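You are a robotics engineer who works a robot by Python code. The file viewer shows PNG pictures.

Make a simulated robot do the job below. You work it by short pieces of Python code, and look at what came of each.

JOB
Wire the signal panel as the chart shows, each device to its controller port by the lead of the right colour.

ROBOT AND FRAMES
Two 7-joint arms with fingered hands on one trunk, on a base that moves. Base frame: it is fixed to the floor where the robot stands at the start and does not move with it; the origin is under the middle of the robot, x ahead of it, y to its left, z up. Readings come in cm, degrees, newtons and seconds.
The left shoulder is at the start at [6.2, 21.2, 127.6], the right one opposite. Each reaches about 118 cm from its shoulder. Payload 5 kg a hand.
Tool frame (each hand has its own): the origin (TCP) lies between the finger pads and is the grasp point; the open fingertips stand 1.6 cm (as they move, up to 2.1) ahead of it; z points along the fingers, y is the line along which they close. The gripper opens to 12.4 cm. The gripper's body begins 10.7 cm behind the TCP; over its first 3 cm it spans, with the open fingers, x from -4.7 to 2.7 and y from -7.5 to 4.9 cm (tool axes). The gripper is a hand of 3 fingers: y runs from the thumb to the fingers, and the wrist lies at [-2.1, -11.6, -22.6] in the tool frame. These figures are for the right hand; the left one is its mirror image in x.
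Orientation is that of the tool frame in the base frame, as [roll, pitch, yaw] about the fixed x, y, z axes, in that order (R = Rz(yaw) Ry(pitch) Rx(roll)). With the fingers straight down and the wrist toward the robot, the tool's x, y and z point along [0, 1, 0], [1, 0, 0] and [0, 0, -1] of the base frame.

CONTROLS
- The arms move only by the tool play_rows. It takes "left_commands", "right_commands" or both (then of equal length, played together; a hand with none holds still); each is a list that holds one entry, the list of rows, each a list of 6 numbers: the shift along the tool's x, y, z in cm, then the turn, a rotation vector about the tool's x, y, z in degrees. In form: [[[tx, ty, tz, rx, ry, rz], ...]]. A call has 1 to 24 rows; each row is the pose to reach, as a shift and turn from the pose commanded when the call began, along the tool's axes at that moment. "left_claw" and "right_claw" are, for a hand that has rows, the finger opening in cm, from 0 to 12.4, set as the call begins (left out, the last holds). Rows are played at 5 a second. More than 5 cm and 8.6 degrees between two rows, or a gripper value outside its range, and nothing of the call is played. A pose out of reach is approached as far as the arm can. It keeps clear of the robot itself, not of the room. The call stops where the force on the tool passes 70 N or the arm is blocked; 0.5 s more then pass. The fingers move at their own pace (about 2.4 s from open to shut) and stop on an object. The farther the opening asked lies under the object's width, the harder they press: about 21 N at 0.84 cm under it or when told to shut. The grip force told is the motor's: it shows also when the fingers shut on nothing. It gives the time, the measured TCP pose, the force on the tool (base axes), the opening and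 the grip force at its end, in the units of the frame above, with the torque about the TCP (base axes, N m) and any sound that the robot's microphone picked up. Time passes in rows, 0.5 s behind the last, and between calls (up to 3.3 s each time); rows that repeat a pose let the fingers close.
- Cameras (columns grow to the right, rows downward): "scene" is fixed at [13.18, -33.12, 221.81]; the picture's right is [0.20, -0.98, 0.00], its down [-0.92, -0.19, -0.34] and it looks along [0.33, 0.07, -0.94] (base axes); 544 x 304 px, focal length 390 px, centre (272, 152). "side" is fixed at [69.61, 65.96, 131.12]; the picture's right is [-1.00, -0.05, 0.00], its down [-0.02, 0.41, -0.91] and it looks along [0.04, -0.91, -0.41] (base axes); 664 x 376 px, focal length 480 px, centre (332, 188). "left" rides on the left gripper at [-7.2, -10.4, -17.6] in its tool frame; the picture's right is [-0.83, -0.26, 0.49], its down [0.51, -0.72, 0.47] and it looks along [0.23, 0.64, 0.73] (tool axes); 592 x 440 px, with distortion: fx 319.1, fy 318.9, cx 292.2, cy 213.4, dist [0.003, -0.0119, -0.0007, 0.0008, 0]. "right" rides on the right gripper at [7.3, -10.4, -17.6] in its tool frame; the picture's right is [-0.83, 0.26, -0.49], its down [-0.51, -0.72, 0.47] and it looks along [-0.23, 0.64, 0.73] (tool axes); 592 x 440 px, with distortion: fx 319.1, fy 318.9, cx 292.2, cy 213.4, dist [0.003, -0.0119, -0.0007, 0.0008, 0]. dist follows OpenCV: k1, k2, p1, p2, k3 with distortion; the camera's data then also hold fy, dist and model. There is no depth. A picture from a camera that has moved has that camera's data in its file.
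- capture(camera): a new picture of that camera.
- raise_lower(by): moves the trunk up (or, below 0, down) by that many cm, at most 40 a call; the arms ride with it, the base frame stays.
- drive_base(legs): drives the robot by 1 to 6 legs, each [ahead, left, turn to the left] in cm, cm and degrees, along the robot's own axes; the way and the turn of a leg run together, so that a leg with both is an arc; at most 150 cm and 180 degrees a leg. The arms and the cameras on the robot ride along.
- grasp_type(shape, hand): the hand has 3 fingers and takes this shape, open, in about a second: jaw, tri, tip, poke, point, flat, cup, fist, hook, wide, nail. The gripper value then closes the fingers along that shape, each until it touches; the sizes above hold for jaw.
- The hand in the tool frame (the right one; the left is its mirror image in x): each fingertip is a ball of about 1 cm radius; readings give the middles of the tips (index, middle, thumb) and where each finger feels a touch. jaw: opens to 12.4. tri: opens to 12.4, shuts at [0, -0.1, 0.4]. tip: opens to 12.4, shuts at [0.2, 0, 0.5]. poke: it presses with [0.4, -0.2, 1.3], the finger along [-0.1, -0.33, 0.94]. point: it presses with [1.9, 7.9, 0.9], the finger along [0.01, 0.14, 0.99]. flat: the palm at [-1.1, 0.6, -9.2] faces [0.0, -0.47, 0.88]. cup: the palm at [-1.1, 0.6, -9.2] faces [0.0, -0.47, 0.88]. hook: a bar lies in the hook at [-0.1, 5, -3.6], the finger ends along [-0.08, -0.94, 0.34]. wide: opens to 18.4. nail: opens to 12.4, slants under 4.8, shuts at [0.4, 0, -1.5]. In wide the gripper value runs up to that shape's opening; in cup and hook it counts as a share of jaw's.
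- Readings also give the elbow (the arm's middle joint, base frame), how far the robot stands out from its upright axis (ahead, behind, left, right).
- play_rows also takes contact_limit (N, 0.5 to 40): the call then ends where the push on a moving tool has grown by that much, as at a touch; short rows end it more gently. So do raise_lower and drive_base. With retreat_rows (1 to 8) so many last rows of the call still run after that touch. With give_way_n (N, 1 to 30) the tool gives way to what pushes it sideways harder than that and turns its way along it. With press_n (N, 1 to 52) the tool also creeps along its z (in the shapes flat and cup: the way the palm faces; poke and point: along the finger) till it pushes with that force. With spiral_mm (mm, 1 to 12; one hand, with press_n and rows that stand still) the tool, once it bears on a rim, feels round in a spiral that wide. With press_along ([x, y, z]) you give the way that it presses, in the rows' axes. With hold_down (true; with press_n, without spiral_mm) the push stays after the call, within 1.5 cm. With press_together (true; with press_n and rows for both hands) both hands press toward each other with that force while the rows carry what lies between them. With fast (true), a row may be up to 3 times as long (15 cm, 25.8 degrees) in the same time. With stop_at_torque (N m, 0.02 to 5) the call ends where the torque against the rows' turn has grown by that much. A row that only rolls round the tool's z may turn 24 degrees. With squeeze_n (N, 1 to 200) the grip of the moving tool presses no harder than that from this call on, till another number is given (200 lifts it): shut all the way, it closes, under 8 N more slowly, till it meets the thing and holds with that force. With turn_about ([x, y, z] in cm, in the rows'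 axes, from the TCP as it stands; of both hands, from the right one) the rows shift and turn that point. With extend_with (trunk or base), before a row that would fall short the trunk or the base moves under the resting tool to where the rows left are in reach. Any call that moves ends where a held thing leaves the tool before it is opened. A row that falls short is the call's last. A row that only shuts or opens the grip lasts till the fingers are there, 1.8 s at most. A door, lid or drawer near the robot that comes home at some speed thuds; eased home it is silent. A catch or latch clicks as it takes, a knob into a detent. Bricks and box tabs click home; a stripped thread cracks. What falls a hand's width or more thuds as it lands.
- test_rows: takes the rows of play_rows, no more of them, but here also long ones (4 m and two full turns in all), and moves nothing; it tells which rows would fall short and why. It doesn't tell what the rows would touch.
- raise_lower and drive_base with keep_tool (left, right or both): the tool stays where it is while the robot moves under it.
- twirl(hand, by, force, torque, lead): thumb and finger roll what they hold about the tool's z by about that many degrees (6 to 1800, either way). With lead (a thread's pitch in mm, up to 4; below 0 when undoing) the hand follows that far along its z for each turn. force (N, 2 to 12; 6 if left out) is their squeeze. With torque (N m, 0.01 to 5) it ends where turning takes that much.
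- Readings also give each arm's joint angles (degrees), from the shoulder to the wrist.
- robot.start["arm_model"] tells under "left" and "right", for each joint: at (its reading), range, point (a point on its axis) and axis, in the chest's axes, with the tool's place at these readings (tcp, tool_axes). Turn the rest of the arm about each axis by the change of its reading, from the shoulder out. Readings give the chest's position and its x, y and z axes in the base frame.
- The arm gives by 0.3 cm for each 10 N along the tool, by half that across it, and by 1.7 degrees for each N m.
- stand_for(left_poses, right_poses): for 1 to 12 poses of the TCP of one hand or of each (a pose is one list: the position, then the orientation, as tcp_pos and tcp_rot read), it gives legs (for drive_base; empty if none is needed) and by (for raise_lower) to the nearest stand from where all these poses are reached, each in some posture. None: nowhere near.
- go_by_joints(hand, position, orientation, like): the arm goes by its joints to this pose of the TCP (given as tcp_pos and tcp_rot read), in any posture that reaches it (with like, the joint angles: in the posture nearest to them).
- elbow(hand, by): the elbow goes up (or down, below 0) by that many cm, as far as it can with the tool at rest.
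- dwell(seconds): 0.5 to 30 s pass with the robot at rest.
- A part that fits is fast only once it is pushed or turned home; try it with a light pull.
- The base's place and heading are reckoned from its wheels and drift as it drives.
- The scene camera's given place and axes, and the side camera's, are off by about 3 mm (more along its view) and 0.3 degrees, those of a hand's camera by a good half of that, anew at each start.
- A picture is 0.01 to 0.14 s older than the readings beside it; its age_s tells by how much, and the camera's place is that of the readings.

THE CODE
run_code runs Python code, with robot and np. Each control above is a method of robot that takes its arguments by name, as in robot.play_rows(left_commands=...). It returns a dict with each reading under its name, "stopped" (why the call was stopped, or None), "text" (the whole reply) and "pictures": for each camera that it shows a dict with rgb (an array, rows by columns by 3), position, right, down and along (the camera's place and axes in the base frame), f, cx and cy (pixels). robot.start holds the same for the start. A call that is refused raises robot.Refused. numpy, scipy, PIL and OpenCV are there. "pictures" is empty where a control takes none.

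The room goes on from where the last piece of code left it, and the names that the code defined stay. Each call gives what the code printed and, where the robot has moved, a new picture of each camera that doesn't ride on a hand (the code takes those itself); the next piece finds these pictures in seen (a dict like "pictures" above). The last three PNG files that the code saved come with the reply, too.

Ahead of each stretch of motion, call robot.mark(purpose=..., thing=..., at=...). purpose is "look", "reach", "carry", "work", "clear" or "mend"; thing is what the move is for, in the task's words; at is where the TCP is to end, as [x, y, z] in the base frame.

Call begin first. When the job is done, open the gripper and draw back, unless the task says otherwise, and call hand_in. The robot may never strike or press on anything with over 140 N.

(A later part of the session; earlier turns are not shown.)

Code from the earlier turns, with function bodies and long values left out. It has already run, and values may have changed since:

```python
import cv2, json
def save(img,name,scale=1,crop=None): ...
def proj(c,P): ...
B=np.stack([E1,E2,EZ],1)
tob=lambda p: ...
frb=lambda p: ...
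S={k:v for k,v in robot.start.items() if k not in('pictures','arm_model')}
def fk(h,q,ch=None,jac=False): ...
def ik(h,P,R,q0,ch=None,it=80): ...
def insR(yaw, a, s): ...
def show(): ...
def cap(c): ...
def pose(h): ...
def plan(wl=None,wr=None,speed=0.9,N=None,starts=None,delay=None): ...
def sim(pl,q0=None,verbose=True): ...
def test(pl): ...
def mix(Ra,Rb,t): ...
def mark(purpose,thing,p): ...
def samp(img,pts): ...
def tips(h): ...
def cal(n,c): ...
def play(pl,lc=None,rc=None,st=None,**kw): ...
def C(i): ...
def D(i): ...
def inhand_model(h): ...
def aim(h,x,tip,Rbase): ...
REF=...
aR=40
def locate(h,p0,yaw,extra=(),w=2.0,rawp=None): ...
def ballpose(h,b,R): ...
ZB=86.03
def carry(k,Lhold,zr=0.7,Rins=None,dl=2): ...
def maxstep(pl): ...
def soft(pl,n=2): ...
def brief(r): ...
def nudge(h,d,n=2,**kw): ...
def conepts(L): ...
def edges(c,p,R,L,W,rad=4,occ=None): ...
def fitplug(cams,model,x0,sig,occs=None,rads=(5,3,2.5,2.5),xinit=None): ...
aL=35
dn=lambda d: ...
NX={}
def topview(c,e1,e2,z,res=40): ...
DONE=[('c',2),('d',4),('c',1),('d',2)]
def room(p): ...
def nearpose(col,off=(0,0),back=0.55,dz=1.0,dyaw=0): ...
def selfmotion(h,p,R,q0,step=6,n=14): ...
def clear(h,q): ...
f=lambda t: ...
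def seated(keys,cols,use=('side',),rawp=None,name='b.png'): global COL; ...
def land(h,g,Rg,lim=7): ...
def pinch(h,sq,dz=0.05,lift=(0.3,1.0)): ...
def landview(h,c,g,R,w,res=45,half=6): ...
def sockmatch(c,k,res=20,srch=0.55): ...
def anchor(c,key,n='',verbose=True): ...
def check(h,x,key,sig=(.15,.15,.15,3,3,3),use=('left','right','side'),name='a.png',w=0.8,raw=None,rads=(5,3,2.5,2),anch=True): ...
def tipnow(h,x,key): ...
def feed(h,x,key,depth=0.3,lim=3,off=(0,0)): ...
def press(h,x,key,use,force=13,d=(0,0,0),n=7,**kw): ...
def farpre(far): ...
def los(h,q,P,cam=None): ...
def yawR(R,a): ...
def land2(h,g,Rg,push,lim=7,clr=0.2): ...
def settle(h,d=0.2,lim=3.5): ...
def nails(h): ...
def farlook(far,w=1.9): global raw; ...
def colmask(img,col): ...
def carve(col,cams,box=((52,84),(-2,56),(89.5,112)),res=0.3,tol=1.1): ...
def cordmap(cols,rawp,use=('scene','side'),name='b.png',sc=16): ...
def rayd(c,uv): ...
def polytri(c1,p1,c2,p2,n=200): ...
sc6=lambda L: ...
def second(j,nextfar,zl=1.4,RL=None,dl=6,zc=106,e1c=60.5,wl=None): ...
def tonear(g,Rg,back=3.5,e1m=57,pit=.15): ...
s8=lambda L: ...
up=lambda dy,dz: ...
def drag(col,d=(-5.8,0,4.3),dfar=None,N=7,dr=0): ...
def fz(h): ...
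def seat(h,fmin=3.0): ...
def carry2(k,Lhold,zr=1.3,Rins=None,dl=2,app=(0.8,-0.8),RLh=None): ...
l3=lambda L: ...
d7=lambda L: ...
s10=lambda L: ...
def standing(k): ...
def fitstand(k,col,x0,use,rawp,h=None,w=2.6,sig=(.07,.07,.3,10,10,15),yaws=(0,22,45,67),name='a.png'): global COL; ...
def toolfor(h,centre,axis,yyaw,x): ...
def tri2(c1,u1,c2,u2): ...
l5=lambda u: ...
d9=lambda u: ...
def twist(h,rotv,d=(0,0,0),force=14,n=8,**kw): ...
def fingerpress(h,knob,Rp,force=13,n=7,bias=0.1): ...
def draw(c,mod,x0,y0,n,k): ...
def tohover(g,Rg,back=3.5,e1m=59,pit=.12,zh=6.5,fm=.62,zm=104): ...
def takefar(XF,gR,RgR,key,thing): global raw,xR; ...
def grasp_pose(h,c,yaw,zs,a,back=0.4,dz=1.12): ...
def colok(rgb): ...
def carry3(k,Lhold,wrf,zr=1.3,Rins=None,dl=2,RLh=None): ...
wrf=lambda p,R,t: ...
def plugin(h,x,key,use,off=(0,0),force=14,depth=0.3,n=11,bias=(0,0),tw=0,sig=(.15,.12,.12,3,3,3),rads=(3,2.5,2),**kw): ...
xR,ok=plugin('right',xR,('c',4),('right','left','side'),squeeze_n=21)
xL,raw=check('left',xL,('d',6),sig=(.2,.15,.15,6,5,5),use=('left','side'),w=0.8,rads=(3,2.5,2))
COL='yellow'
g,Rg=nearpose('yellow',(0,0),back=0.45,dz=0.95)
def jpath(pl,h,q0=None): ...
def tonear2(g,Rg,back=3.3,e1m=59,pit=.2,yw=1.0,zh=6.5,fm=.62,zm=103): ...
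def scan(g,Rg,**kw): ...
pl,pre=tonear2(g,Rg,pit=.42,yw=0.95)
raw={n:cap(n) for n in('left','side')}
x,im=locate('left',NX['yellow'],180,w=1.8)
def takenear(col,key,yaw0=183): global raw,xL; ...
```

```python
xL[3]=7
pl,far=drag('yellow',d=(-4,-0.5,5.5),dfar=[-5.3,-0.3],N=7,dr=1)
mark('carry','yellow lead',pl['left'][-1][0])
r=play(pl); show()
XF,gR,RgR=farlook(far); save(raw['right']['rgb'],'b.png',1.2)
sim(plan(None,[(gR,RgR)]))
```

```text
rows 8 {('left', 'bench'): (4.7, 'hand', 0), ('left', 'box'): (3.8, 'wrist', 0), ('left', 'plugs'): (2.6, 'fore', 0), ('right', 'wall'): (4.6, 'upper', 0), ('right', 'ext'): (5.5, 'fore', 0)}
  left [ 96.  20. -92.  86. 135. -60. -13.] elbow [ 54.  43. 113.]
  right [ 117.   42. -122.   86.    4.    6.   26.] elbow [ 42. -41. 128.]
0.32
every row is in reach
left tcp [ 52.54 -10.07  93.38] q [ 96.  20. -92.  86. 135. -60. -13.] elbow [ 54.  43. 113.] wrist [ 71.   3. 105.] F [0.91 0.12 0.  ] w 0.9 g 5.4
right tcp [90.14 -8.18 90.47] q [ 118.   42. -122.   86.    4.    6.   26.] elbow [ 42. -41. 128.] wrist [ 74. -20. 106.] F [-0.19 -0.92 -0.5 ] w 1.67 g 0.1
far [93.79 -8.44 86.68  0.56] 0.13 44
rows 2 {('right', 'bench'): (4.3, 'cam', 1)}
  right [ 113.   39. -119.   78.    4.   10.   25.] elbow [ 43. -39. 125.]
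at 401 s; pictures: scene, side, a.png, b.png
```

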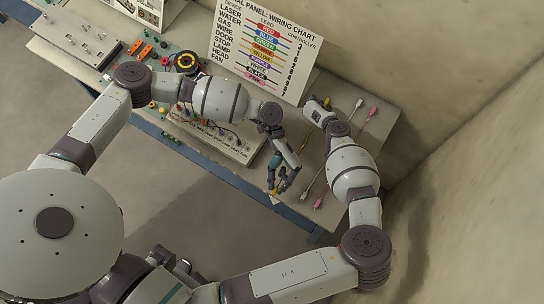

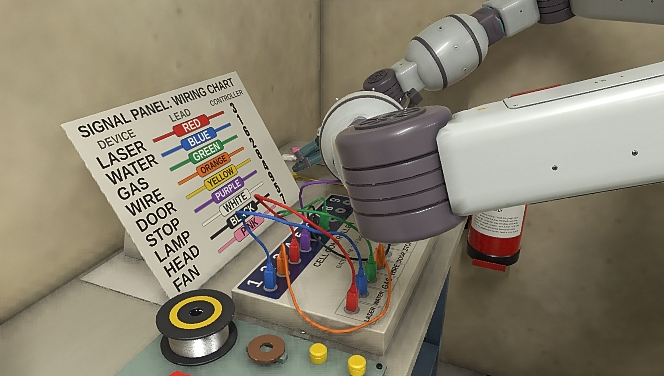

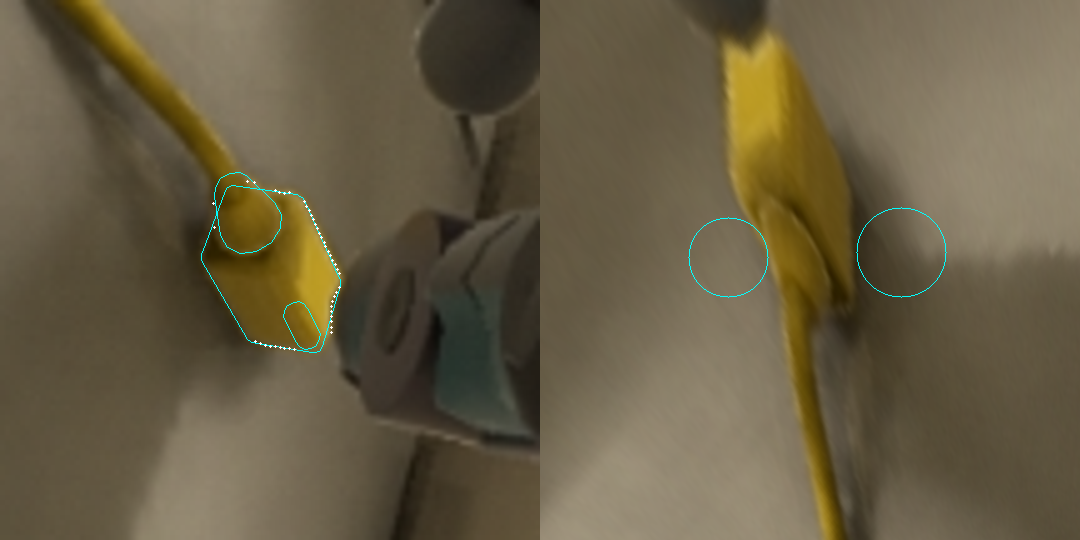

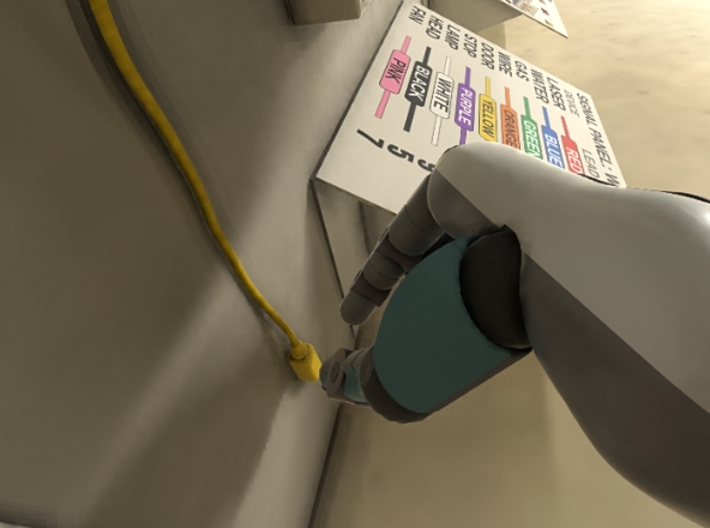

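```python
def takefar(XF,key,thing):
    global raw,xR
    gR,RgR=grasp_pose('right',XF,XF[3],ZB,aR,back=0.5,dz=1.03)
    mark('reach',thing,gR)
    r=land('right',gR+[0,0.03,-0.24],RgR,lim=14); seat('right',4.5)
    raw={n:cap(n) for n in('right',)}
    x,im=locate('right',XF,XF[3],w=1.9); save(im,'b.png'); e=gR-pose('right')[0]; print(e,tips('right')[[0,2],2]-ZB)
    t=S.get('right_touch')
    if t and t[0] is not None and t[2] is not None and abs(e[0])<0.35 and abs(e[1])<0.3:
        r=pinch('right',13,dz=0.0,lift=(0.5,1.2)); show()
        xR,raw=check('right',[0.78,0.1,-0.82,0,0,0],key,sig=(.15,.1,.15,3,3,3),use=('right',),w=0.8,anch=False); return True
takefar(XF,('c',8),'yellow lead, far plug')
```

```text
tcp-g [ 0.04 -0.12  0.34] F [-0.61 -0.65  4.2 ] tips z [1.1  1.25] [[0.6, 2.12, 1.68], None, [0.41, -2.44, 1.58]]
  seat F [-0.49 -0.71  7.7 ] [[0.57, 2.17, 1.75], None, [0.41, -2.43, 1.69]]
right yellow [93.85 -8.42 86.68 -1.4 ] 0.27 [20]
[-0.04  0.1  -0.09] [1.09 1.28]
['time_s: 405.8']
w  g 5.3 F [0.31 0.33 0.5 ] [[0.32, 1.52, 0.49], [-1.27, -0.58, -6.83], [-0.12, -1.42, 0.31]] [[0.23, 0.89, 0.46], None, [-0.04, -0.55, 0.41]]
left tcp [ 52.52 -10.18  93.51] q [ 96.  20. -92.  86. 135. -60. -13.] elbow [ 54.  43. 113.] wrist [ 71.   3. 105.] F [ 0.41  0.04 -0.9 ] w 0.69 g 4.9
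right tcp [92.79 -8.33 88.4 ] q [ 114.   39. -120.   78.    4.   10.   25.] elbow [ 43. -39. 125.] wrist [ 77. -21. 104.] F [0.31 0.33 0.5 ] w 1.03 g 5.3
right x [ 0.73  0.15 -0.78 -0.44 -0.41 -0.2 ] rms 0.08 n [26] axis [1.   0.01 0.01] tip-sock [ 22.86 -18.28  -2.33]
at 406 s; pictures: scene, side, b.png, a.png
```

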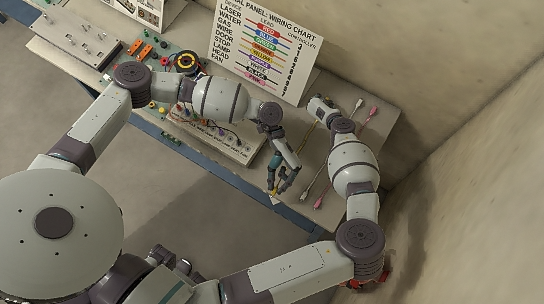

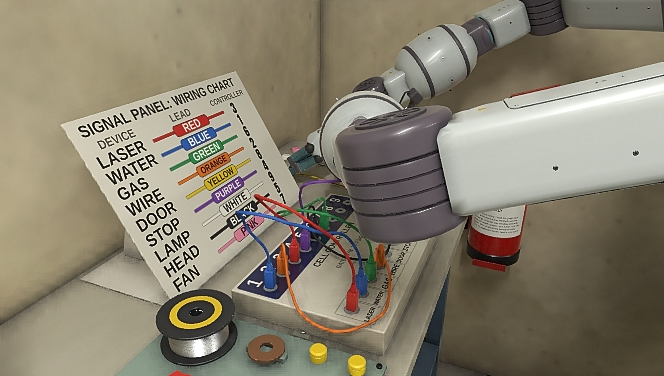

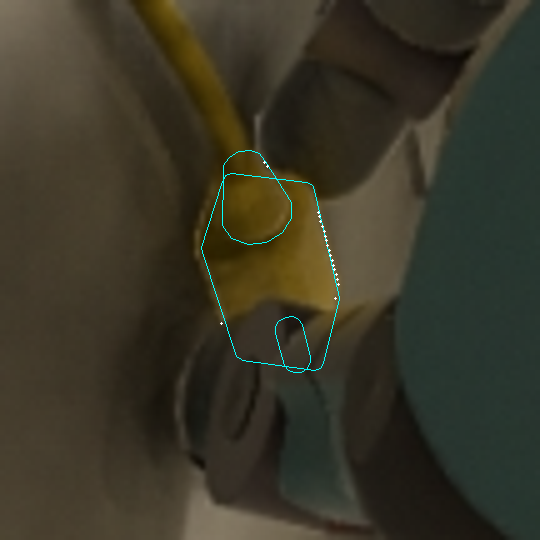

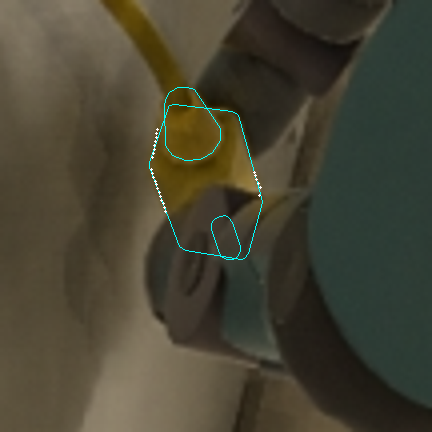

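```python
import inspect
print(COL,xL,xR,DONE)
print(C(8),D(5))
pl,tg=carry2(8,Lhold=[60,22,110])
```

```text
yellow [ 0.69 -0.07 -0.53  7.   -0.37 -3.91] [ 0.73  0.15 -0.78 -0.44 -0.41 -0.2 ] [('c', 2), ('d', 4), ('c', 1), ('d', 2), ('c', 5), ('d', 8), ('c', 3), ('d', 1), ('c', 6), ('d', 3), ('c', 4), ('d', 6)]
[73.08 10.17 89.98] [60.65 21.65 89.98]
rows 21 {('right', 'wall'): (5.8, 'upper', 16)}
  left [121.  68. -94. 138.  71. -44. -20.] elbow [ 32.  75. 130.]
  right [ 114.   44. -112.  111.   36.  -27.  112.] elbow [ 40. -43. 126.]
0.89
every row is in reach
  gap,low [(33, 85), (30, 89), (27, 92), (25, 95), (24, 96), (23, 97), (22, 97), (22, 97), (22, 96), (23, 92), (24, 91)]
at 406 s; pictures: scene, side
```

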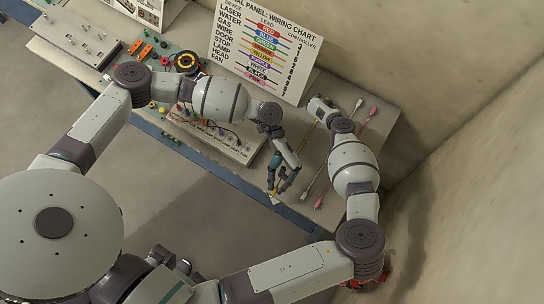

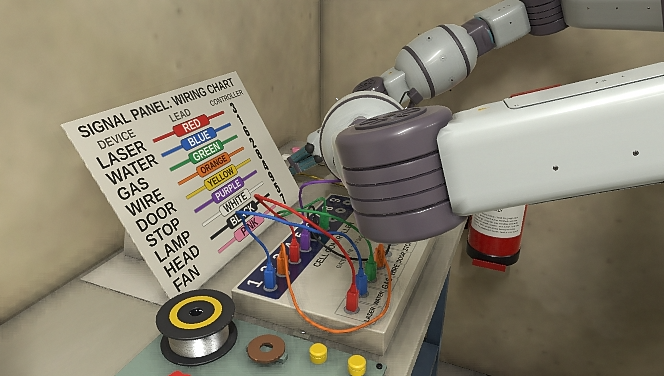

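```python
mark('carry','yellow lead, plug to port 8',tg[0])
r=play(pl); show()
xR,raw=check('right',xR,('c',8),sig=(.2,.15,.2,4,5,5),use=('right','left','side'))
```

```text
left tcp [ 60.01  21.97 110.07] q [123.  68. -95. 138.  72. -45. -20.] elbow [ 33.  74. 130.] wrist [ 49.  33. 130.] F [-0.84 -0.63  0.5 ] w 0.63 g 5.5
right tcp [73.23  9.43 94.44] q [ 115.   44. -112.  111.   37.  -27.  112.] elbow [ 40. -42. 126.] wrist [ 62.  -7. 110.] F [-0.8  -0.72 -0.8 ] w 0.93 g 5.9
   right anchor [ 0.04 -0.08] n 1 sd [0. 0.]
   left anchor [-0.1  -0.03] n 5 sd [0.02 0.01]
   side anchor [-0.06  0.08] n 2 sd [0.01 0.02]
right x [ 0.42  0.16 -0.8  -1.56  0.26 -0.02] rms 0.11 n [23, 35, 22] axis [-0.    0.01 -1.  ] tip-sock [0.28 0.18 1.64]
at 411 s; pictures: scene, side, a.png
```

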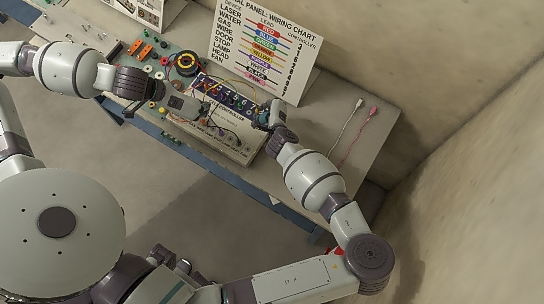

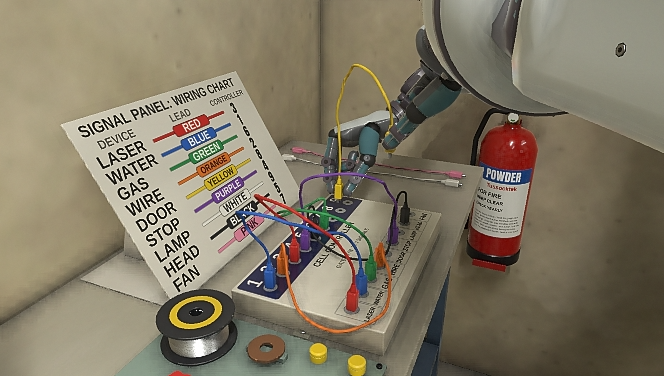

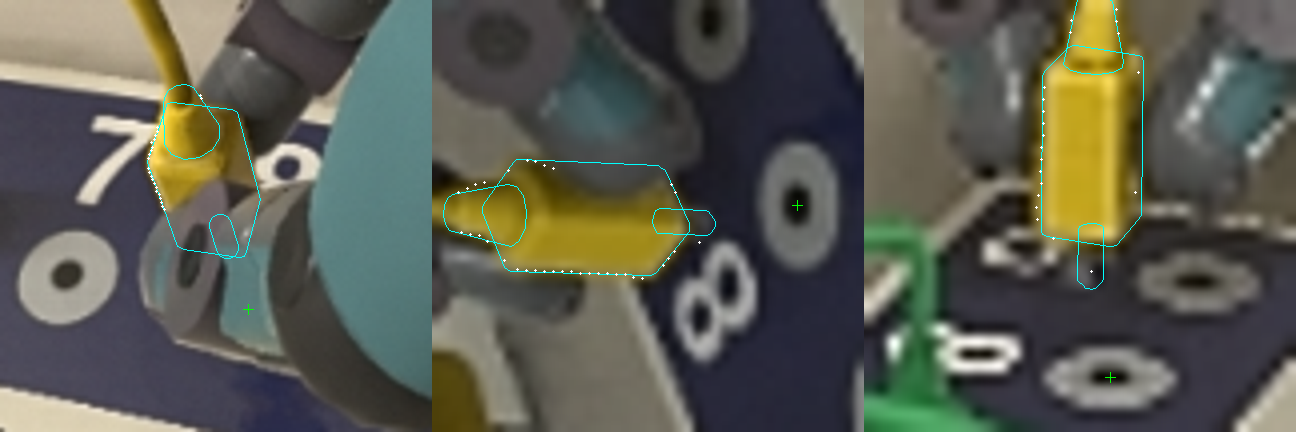

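```python
print(REF)
m0=inhand_model('right'); p,R,L,W=m0([0.73,0.15,-0.78,0,0,0])
for n in('right','left','side'):
    c=cal(n,raw[n]); uv=proj(c,p)[0]
    for dx,dy in((0,0),(2,2),(-2,-2),(-3,3),(3,-3),(0,6),(0,-6),(10,0),(-10,0),(0,12),(0,-12)):
        px=samp(c['rgb'],np.array([[uv[0]+dx,uv[1]+dy]]))[0]; print(n,dx,dy,px.round(),colok(px),end=' | ')
    print()
```

```text
{'orange': (190, 85, 25), 'blue': (38, 70, 140), 'red': (190, 28, 28), 'purple': (85, 35, 120), 'green': (28, 110, 45), 'yellow': (195, 155, 25), 'pink': (195, 100, 125), 'white': (200, 198, 185), 'black': (35, 35, 35)}
right 0 0 [116. 103. 103.] False | right 2 2 [112. 101. 103.] False | right -2 -2 [143. 120.  58.] True | right -3 3 [111.  99.  98.] False | right 3 -3 [100.  84.  57.] False | right 0 6 [111.  99. 101.] False | right 0 -6 [175. 146.  48.] True | right 10 0 [65. 55. 40.] False | right -10 0 [162. 133.  30.] True | right 0 12 [102.  97.  98.] False | right 0 -12 [97. 77. 11.] True | 
left 0 0 [136. 117.  22.] True | left 2 2 [161. 139.  27.] True | left -2 -2 [89. 76. 15.] True | left -3 3 [160. 137.  27.] True | left 3 -3 [71. 66. 47.] False | left 0 6 [140. 126.  67.] True | left 0 -6 [72. 74. 73.] False | left 10 0 [77. 68. 35.] True | left -10 0 [159. 138.  32.] True | left 0 12 [117. 114.  99.] False | left 0 -12 [ 72.  96. 100.] False | 
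side 0 0 [195. 164.  31.] True | side 2 2 [174. 150.  46.] True | side -2 -2 [196. 166.  36.] True | side -3 3 [199. 171.  52.] True | side 3 -3 [107.  89.  19.] True | side 0 6 [202. 176.  69.] True | side 0 -6 [208. 176.  40.] True | side 10 0 [88. 90. 88.] False | side -10 0 [75. 71. 64.] False | side 0 12 [52. 49. 55.] False | side 0 -12 [212. 184.  61.] True |
at 411 s; pictures: none, as the robot has not moved
```

```python
xR,raw=check('right',xR,('c',8),sig=(.2,.15,.2,4,5,5),use=('right','left','side'),raw=raw,rads=(3,2.5,2,2))
xR,ok=plugin('right',xR,('c',8),('right','left','side'),squeeze_n=21); print(ok)
```

```text
right anchor [ 0.04 -0.08] n 1 sd [0. 0.]
   left anchor [-0.1  -0.03] n 5 sd [0.02 0.01]
   side anchor [-0.06  0.08] n 2 sd [0.01 0.02]
right x [ 0.4   0.16 -0.8  -2.11  0.43  0.04] rms 0.13 n [24, 35, 24] axis [ 0.    0.02 -1.  ] tip-sock [0.28 0.19 1.65]
NOTE stopped in row 6 (right hand): the force on the tool changed by as much as was asked; the commanded pose now lies on the row's line, as far along as the tool got ["stopped in row 6 (right hand): the force on the tool changed by as much as was asked; the commanded pose now lies on the row's line, as far along as the tool got"]
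fed: tip-sock [-0.26 -0.05 -0.2 ] F [ 0.43  0.58 -0.6 ] g 8.9
   right anchor [ 0.05 -0.01] n 1 sd [0. 0.]
   left anchor [-0.09 -0.06] n 3 sd [0.02 0.01]
   side no socket seen
right x [ 0.41  0.34 -0.84 -3.23  2.07 -0.15] rms 0.15 n [25, 32, 31] axis [-0.    0.02 -1.  ] tip-sock [-0.1  -0.02 -0.2 ]
['time_s: 415.2', 'heard: snap']
tcp [72.87  9.24 91.71] F [-2.1 -3.  13.7] T [ 0.02  0.03 -0.02] g 21.4 [[0.49, 1.45, 0.5], [-1.36, -0.23, -7.09], [0.1, -1.2, 0.21]] [[0.46, 0.94, 0.54], None, [0.21, -0.46, 0.44]]
   right anchor [-0.09 -0.11] n 1 sd [0. 0.]
   left anchor [-0.11 -0.02] n 3 sd [0.02 0.01]
   side no socket seen
right x [ 0.2   0.13 -0.85 -4.81  1.63  0.17] rms 0.25 n [27, 31, 24] axis [ 0.01  0.02 -1.  ] tip-sock [ 0.03  0.07 -0.89]
True
at 415 s; pictures: scene, side, b.png, a.png
```

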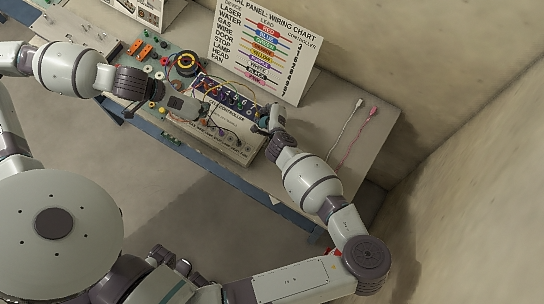

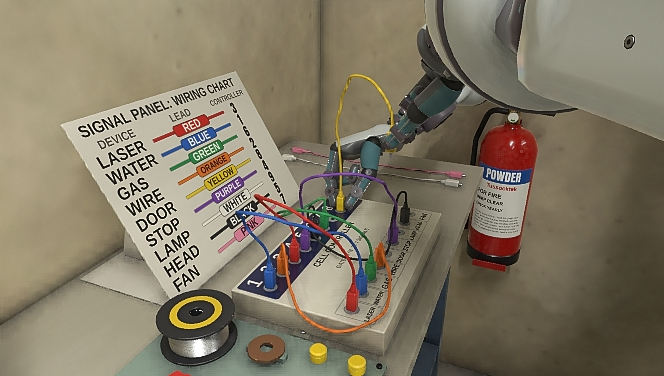

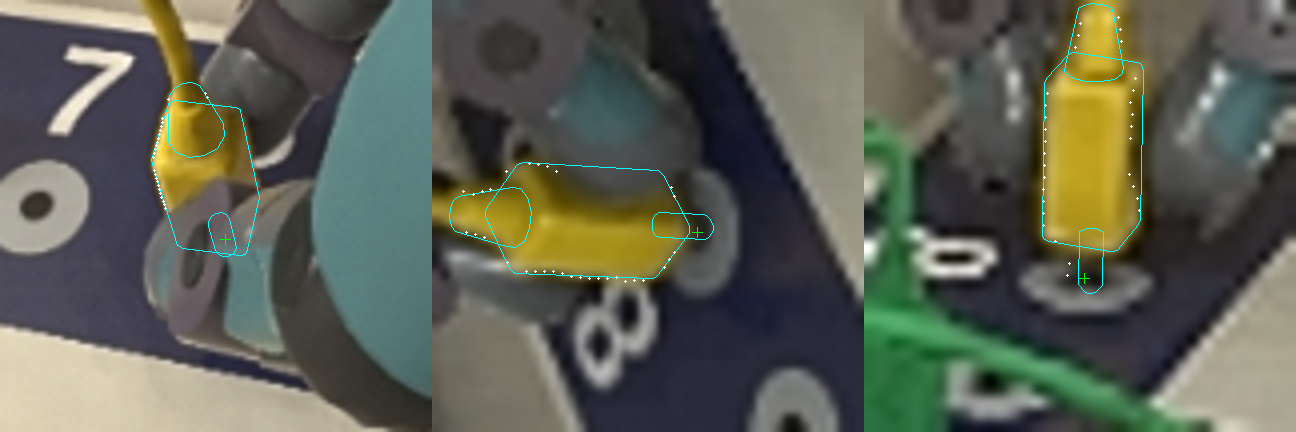

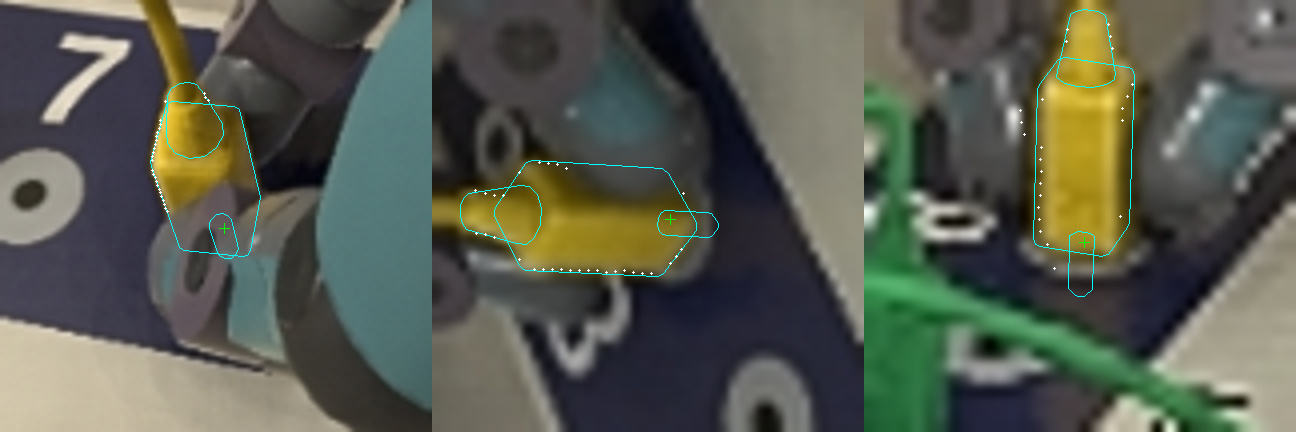

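```python
DONE.append(('c',8))
xL,raw=check('left',xL,('d',5),use=('left','side'),anch=False)
raw['right']=cap('right'); raw['scene']=cap('scene')
im=np.hstack([cv2.resize(raw['left']['rgb'],None,fx=1.5,fy=1.5,interpolation=cv2.INTER_CUBIC),cv2.resize(raw['right']['rgb'],None,fx=1.5,fy=1.5,interpolation=cv2.INTER_CUBIC)]); save(im,'b.png')
save(raw['side']['rgb'],'c.png',4,(220,60,460,340))
```

```text
left x [ 1.04 -0.03 -0.61  7.02  0.9  -4.36] rms 0.16 n [41, 11] axis [ 0.02  0.08 -1.  ] tip-sock [-0.1   0.48 16.6 ]
at 415 s; pictures: a.png, b.png, c.png
```

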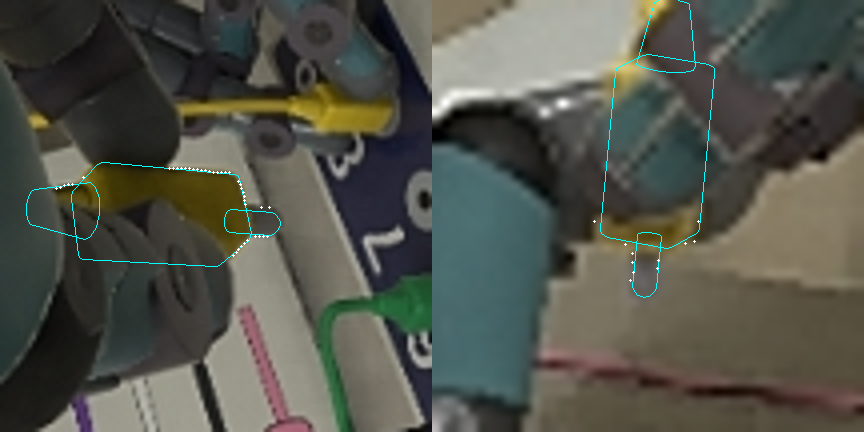

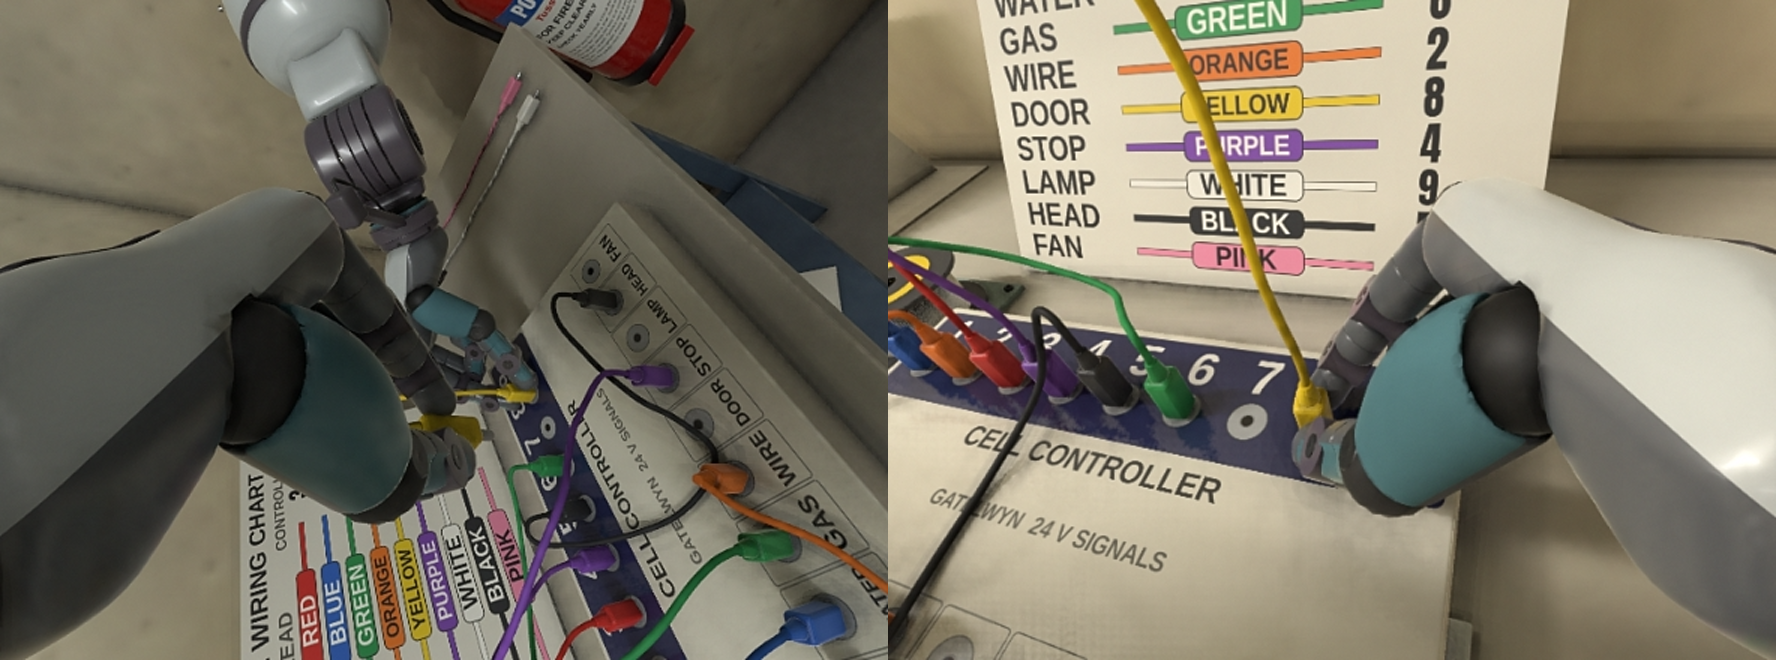

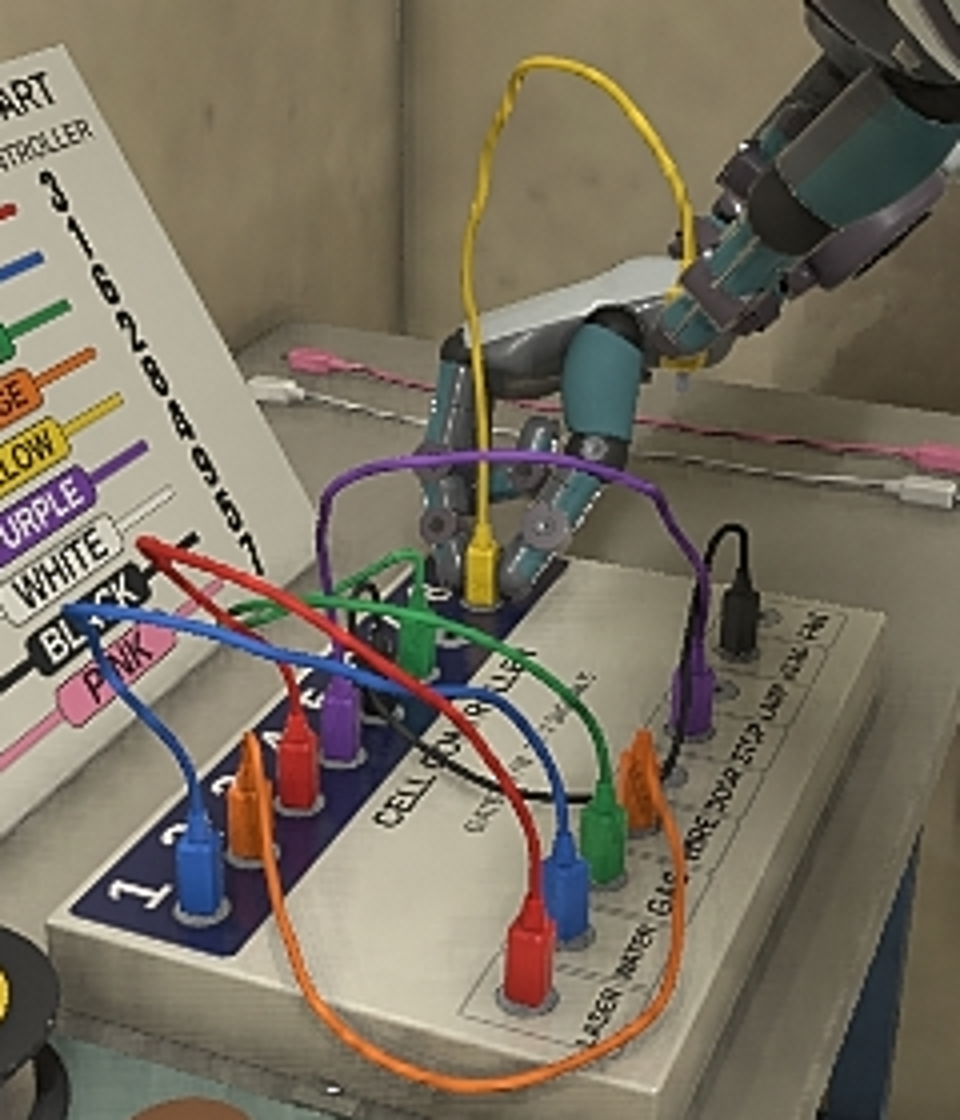

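```python
save(raw['left']['rgb'],'a.png',5,(340,170,592,420))
save(raw['side']['rgb'],'b.png',8,(290,170,430,340))
```

```text
at 415 s; pictures: a.png, b.png
```

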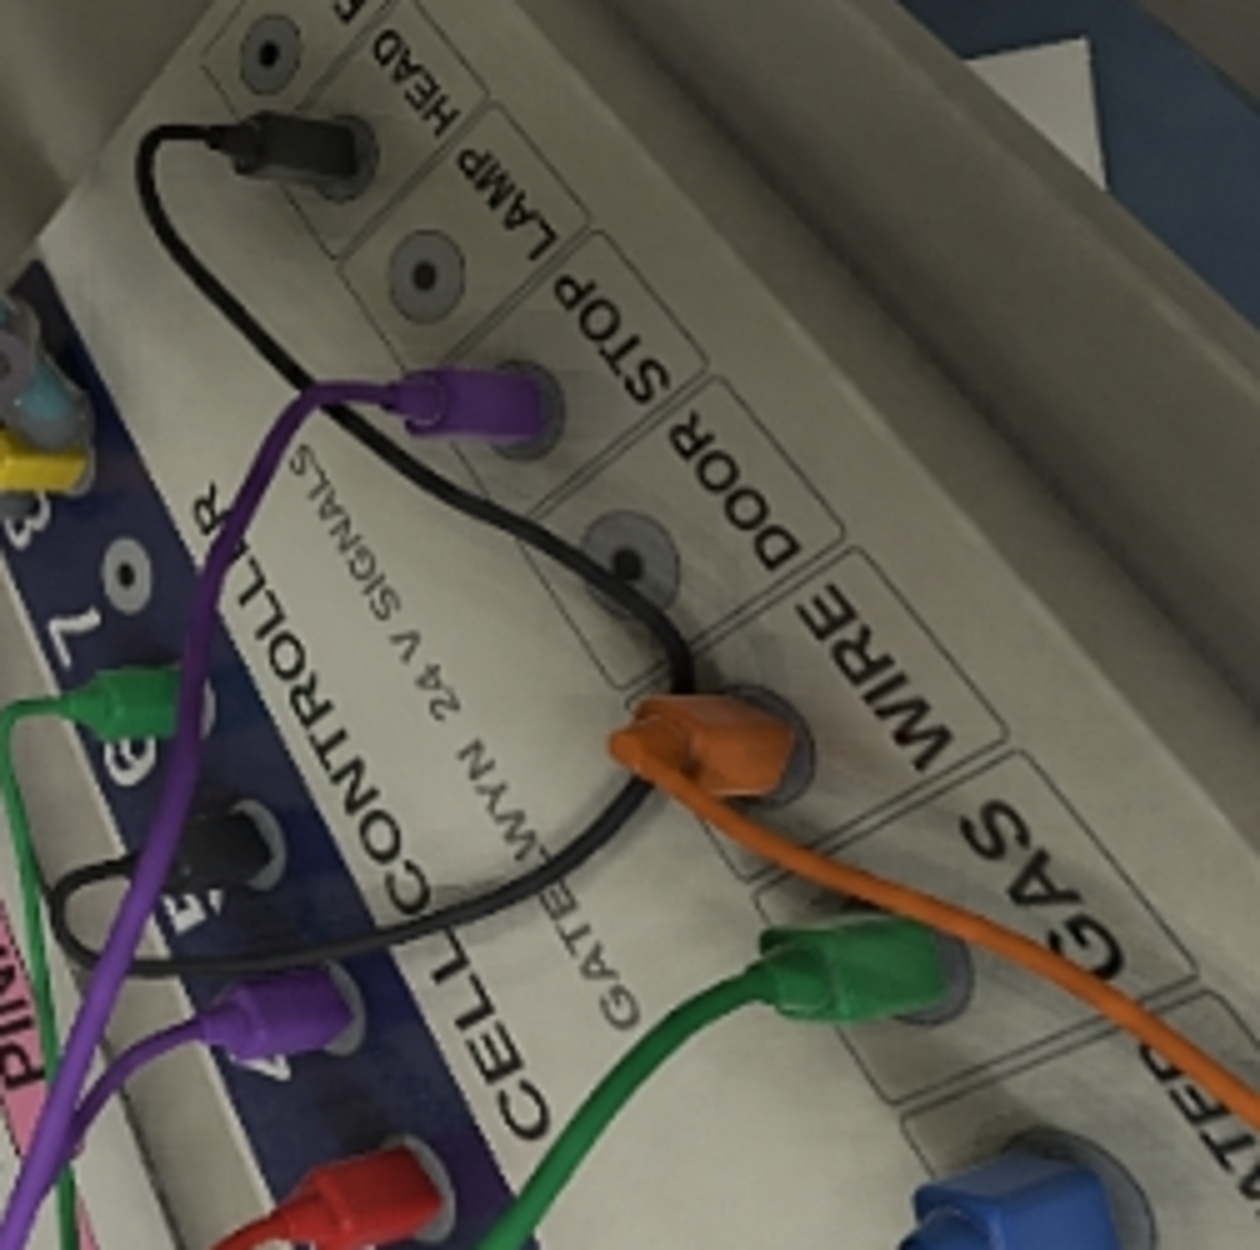

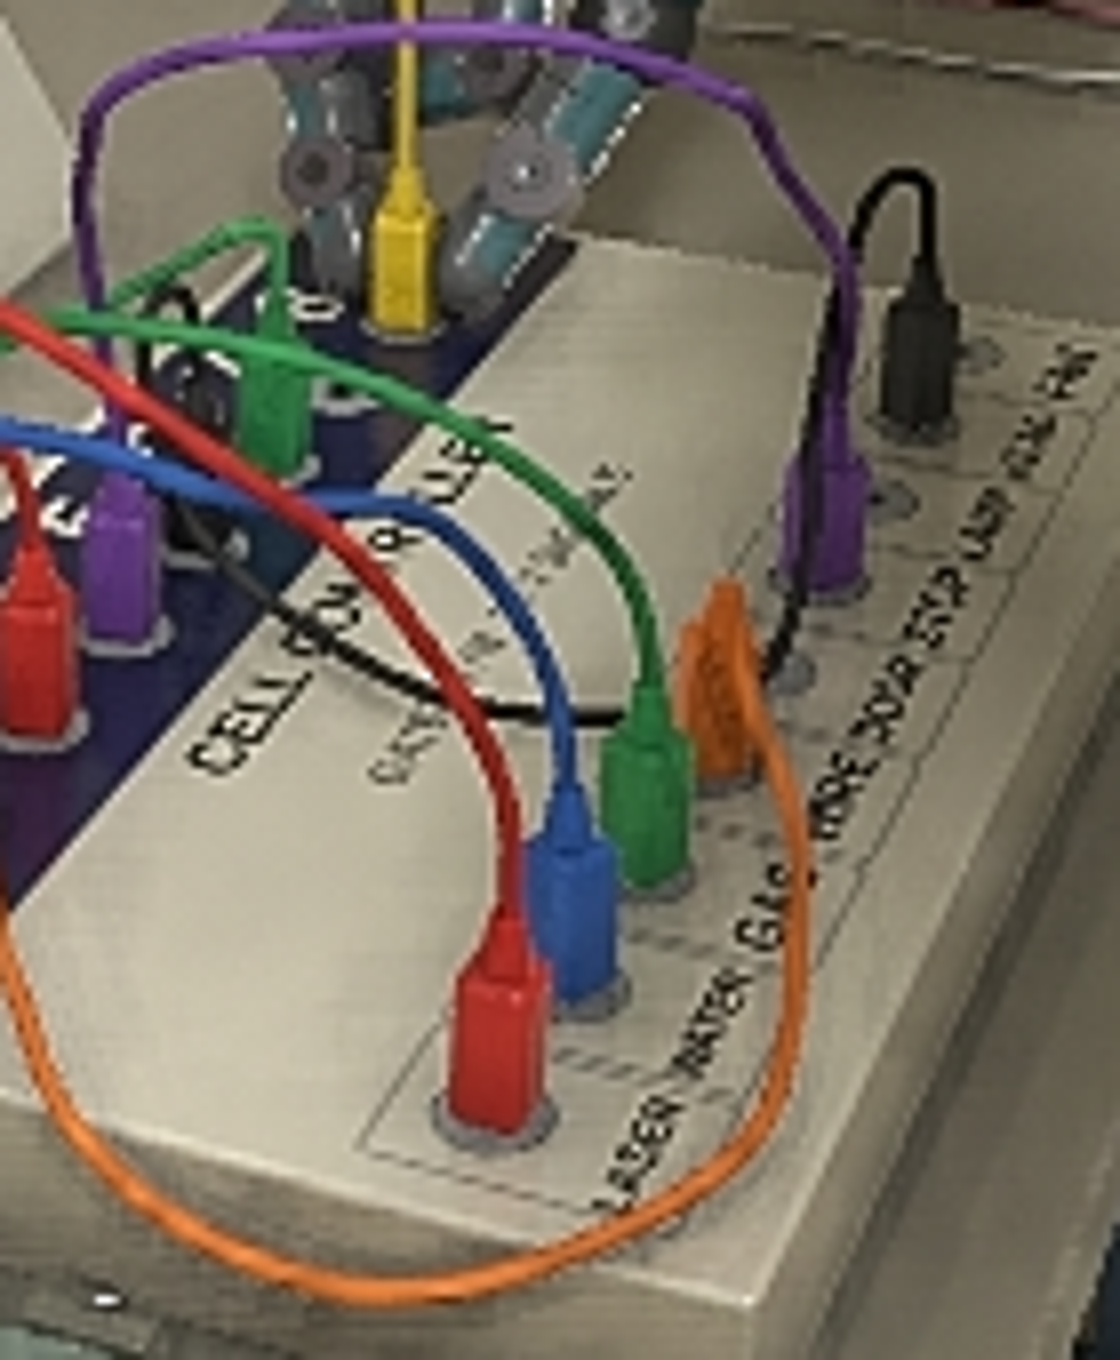

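```python
cL=anchor(cal('left',raw['left']),('d',5),'left'); cS=anchor(cal('side',raw['side']),('d',5),'side')
fl=lambda P:np.array(P,float)/5+[340,170]; fs=lambda P:np.array(P,float)/8+[290,170]
print('black'); polytri(cL,fl([(150,180),(230,300),(330,410),(440,490),(540,540),(620,590),(680,660),(640,790),(560,870),(440,925),(300,960)]),cS,fs([(930,260),(910,175),(860,220),(830,330),(815,450),(805,560),(790,630),(770,670),(700,705),(620,718),(500,712),(400,680),(300,625),(200,540),(150,440)]))
print('orange'); polytri(cL,fl([(620,745),(700,800),(800,860),(900,905),(1000,945),(1100,995),(1250,1100)]),cS,fs([(725,590),(745,680),(785,760),(800,850),(795,1000),(770,1110),(700,1190),(550,1260),(390,1290)]))
print('purple'); polytri(cL,fl([(380,395),(320,395),(260,470),(215,580),(190,720),(160,850),(100,1000)]),cS,fs([(835,420),(845,280),(800,190),(745,100),(600,45),(420,35),(200,55),(100,100),(80,200)]))
print(D(4),D(5),D(6))
```

```text
left anchor [-0.08 -0.03] n 1 sd [0. 0.]
   side no socket seen
black
0 [[86.7, -19.3, 60.9, np.float64(11.5)]]
1 [[59.4, 16.6, 98.4, np.float64(0.7)], [61.1, 14.9, 96.1, np.float64(2.3)], [78.5, -2.5, 71.7, np.float64(11.1)]]
2 [[58.4, 20.0, 99.1, np.float64(0.1)], [60.6, 18.1, 95.9, np.float64(3.0)], [72.4, 8.2, 78.6, np.float64(10.5)]]
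3 [[60.1, 20.3, 94.9, np.float64(3.8)], [67.7, 14.8, 83.1, np.float64(9.6)]]
4 [[59.9, 21.6, 93.4, np.float64(4.6)], [64.1, 18.8, 86.3, np.float64(8.7)]]
5 [[59.7, 22.7, 92.3, np.float64(5.6)], [61.6, 21.6, 89.1, np.float64(7.7)]]
6 [[59.5, 24.3, 92.4, np.float64(6.2)], [60.3, 23.9, 91.1, np.float64(7.2)]]
7 [[58.5, 26.8, 97.3, np.float64(4.3)], [62.9, 25.1, 90.3, np.float64(9.1)]]
8 [[56.3, 28.4, 102.9, np.float64(0.0)], [58.1, 27.8, 100.5, np.float64(3.2)], [65.5, 25.5, 90.3, np.float64(10.3)]]
9 [[68.4, 25.4, 90.8, np.float64(11.6)]]
10 [[71.4, 24.8, 91.9, np.float64(12.9)]]
orange
0 [[60.6, 25.2, 93.8, np.float64(0.0), 'miss 0.1']]
1 [[59.9, 26.5, 93.7, np.float64(0.4)]]
2 [[59.2, 27.9, 93.5, np.float64(1.1)]]
3 [[58.4, 28.9, 93.3, np.float64(1.7)]]
4 [[57.8, 29.8, 92.7, np.float64(2.4)], [65.1, 28.6, 78.4, np.float64(7.8)]]
5 [[57.3, 30.8, 92.2, np.float64(3.0)], [62.9, 30.2, 80.7, np.float64(7.3)]]
6 [[56.8, 32.4, 91.6, np.float64(3.6)], [60.3, 32.4, 84.0, np.float64(6.7)]]
purple
0 [[60.5, 17.8, 94.3, np.float64(0.2)]]
1 [[60.5, 17.9, 96.0, np.float64(0.7)]]
2 [[60.5, 19.7, 98.8, np.float64(1.5)]]
3 [[60.6, 21.8, 101.0, np.float64(2.2)]]
4 [[60.6, 24.2, 103.0, np.float64(2.7)]]
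5 [[60.9, 25.9, 104.3, np.float64(3.2)]]
6 [[62.1, 27.4, 105.3, np.float64(3.8)]]
[60.68 25.45 89.98] [60.65 21.65 89.98] [60.63 17.85 89.98]
at 415 s; pictures: none, as the robot has not moved
```

```python
print(aL,aR)
RL=insR(-85,aL,-1); print(RL)
tgL=aim('left',xL,D(5)+[-3.6,0,1.0],RL); print(tgL)
def wl5(t,p,R): 
    tp=t[0]+[-3.6,0,0]
    return [([56.5,22,106],mix(R,t[1],.3)),(tp+[-1.2,0,6],mix(R,t[1],.8)),(tp+[-0.4,0,1.8],t[1]),(tp,t[1])]
for W in((96,-28),(96,-26)):
    pl,tgL=second(5,W,RL=RL,dl=7,zl=1.0,wl=wl5)
    Q=jpath(pl,'left'); print(Q[::3].round()); qL=Q[-1]; qR=jpath(pl,'right')[-1]
    print('los',los('left',qL,D(5)+[-3.6,0,1.5]))
for q in selfmotion('left',*pl['left'][-1],qL,step=10,n=8): print(q.round(),tob(fk('left',q)[2][3]).round(),los('left',q,D(5)+[-3.6,0,1.5]),los('left',q,D(5)+[0,0,1]))
```

```text
35 40
[[ 0.82  0.09  0.57]
 [ 0.07 -1.    0.05]
 [ 0.57  0.   -0.82]]
(array([56.47, 21.65, 94.44]), array([[ 0.82,  0.09,  0.56],
       [ 0.11, -0.99, -0.01],
       [ 0.56,  0.07, -0.83]]))
rows 23 {('right', 'wall'): (2.9, 'upper', 18), ('right', 'plugs'): (5.3, 'hand', 0)}
  left [ 103.   69. -101.  140.   35.  -36.    3.] elbow [ 31.  75. 123.]
  right [ 119.   47. -130.   68.   14.   29.   16.] elbow [ 39. -44. 128.]
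0.9
every row is in reach
[[ 123.   68.  -96.  138.   72.  -44.  -19.]
 [ 123.   68.  -96.  138.   72.  -44.  -19.]
 [ 123.   68.  -96.  138.   72.  -44.  -19.]
 [ 121.   69.  -96.  140.   67.  -44.  -15.]
 [ 116.   71.  -98.  143.   57.  -42.   -9.]
 [ 110.   71.  -99.  144.   47.  -40.   -2.]
 [ 105.   70. -100.  142.   39.  -38.    1.]
 [ 103.   69. -101.  140.   35.  -36.    2.]]
los (5.1, 'fore')
rows 23 {('right', 'wall'): (3.5, 'upper', 18), ('right', 'plugs'): (5.3, 'hand', 0)}
  left [ 103.   69. -101.  140.   35.  -36.    3.] elbow [ 31.  75. 123.]
  right [ 120.   46. -131.   70.   16.   27.   15.] elbow [ 39. -44. 129.]
0.9
every row is in reach
[[ 123.   68.  -96.  138.   72.  -44.  -19.]
 [ 123.   68.  -96.  138.   72.  -44.  -19.]
 [ 123.   68.  -96.  138.   72.  -44.  -19.]
 [ 121.   69.  -96.  140.   67.  -44.  -15.]
 [ 116.   71.  -98.  143.   57.  -42.   -9.]
 [ 110.   71.  -99.  144.   47.  -40.   -2.]
 [ 105.   70. -100.  142.   39.  -38.    1.]
 [ 103.   69. -101.  140.   35.  -36.    2.]]
los (5.1, 'fore')
[ 54.  63. -46. 140.  46. -51. -22.] [ 26.  73. 107.] (5.3, 'hand') (7.5, 'hand')
[ 59.  65. -53. 140.  45. -48. -18.] [ 27.  74. 110.] (5.3, 'hand') (7.5, 'hand')
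[ 65.  66. -59. 140.  44. -46. -15.] [ 27.  74. 112.] (5.3, 'hand') (7.3, 'fore')
[ 71.  68. -66. 140.  43. -44. -12.] [ 28.  75. 114.] (5.3, 'hand') (7.0, 'fore')
[ 78.  68. -73. 140.  41. -42.  -9.] [ 29.  75. 116.] (5.2, 'fore') (6.8, 'fore')
[ 84.  69. -80. 140.  40. -41.  -7.] [ 29.  75. 118.] (5.1, 'fore') (6.7, 'fore')
[ 90.  69. -87. 140.  38. -39.  -4.] [ 30.  75. 119.] (5.1, 'fore') (6.6, 'fore')
[ 96.  69. -94. 140.  37. -38.  -1.] [ 31.  75. 121.] (5.0, 'fore') (6.6, 'fore')
[ 102.   69. -101.  140.   35.  -36.    2.] [ 31.  75. 123.] (5.1, 'fore') (6.6, 'fore')
[ 109.   68. -107.  140.   33.  -35.    6.] [ 32.  75. 124.] (5.2, 'fore') (6.6, 'fore')
[ 114.   68. -114.  140.   30.  -34.   10.] [ 33.  75. 126.] (5.3, 'hand') (6.5, 'upper')
[ 120.   66. -120.  140.   27.  -32.   14.] [ 33.  74. 128.] (5.3, 'hand') (6.1, 'upper')
[ 125.   65. -126.  140.   24.  -31.   19.] [ 34.  74. 130.] (5.3, 'hand') (5.9, 'upper')
[ 130.   63. -132.  140.   20.  -30.   24.] [ 35.  73. 132.] (5.3, 'hand') (6.2, 'upper')
[ 134.   61. -137.  140.   16.  -29.   30.] [ 36.  72. 134.] (5.3, 'hand') (6.9, 'upper')
[ 138.   59. -141.  140.   12.  -28.   36.] [ 36.  71. 136.] (5.3, 'hand') (7.5, 'hand')
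[ 141.   57. -146.  140.    7.  -28.   42.] [ 37.  70. 137.] (5.3, 'hand') (7.5, 'hand')
at 415 s; pictures: scene, side
```

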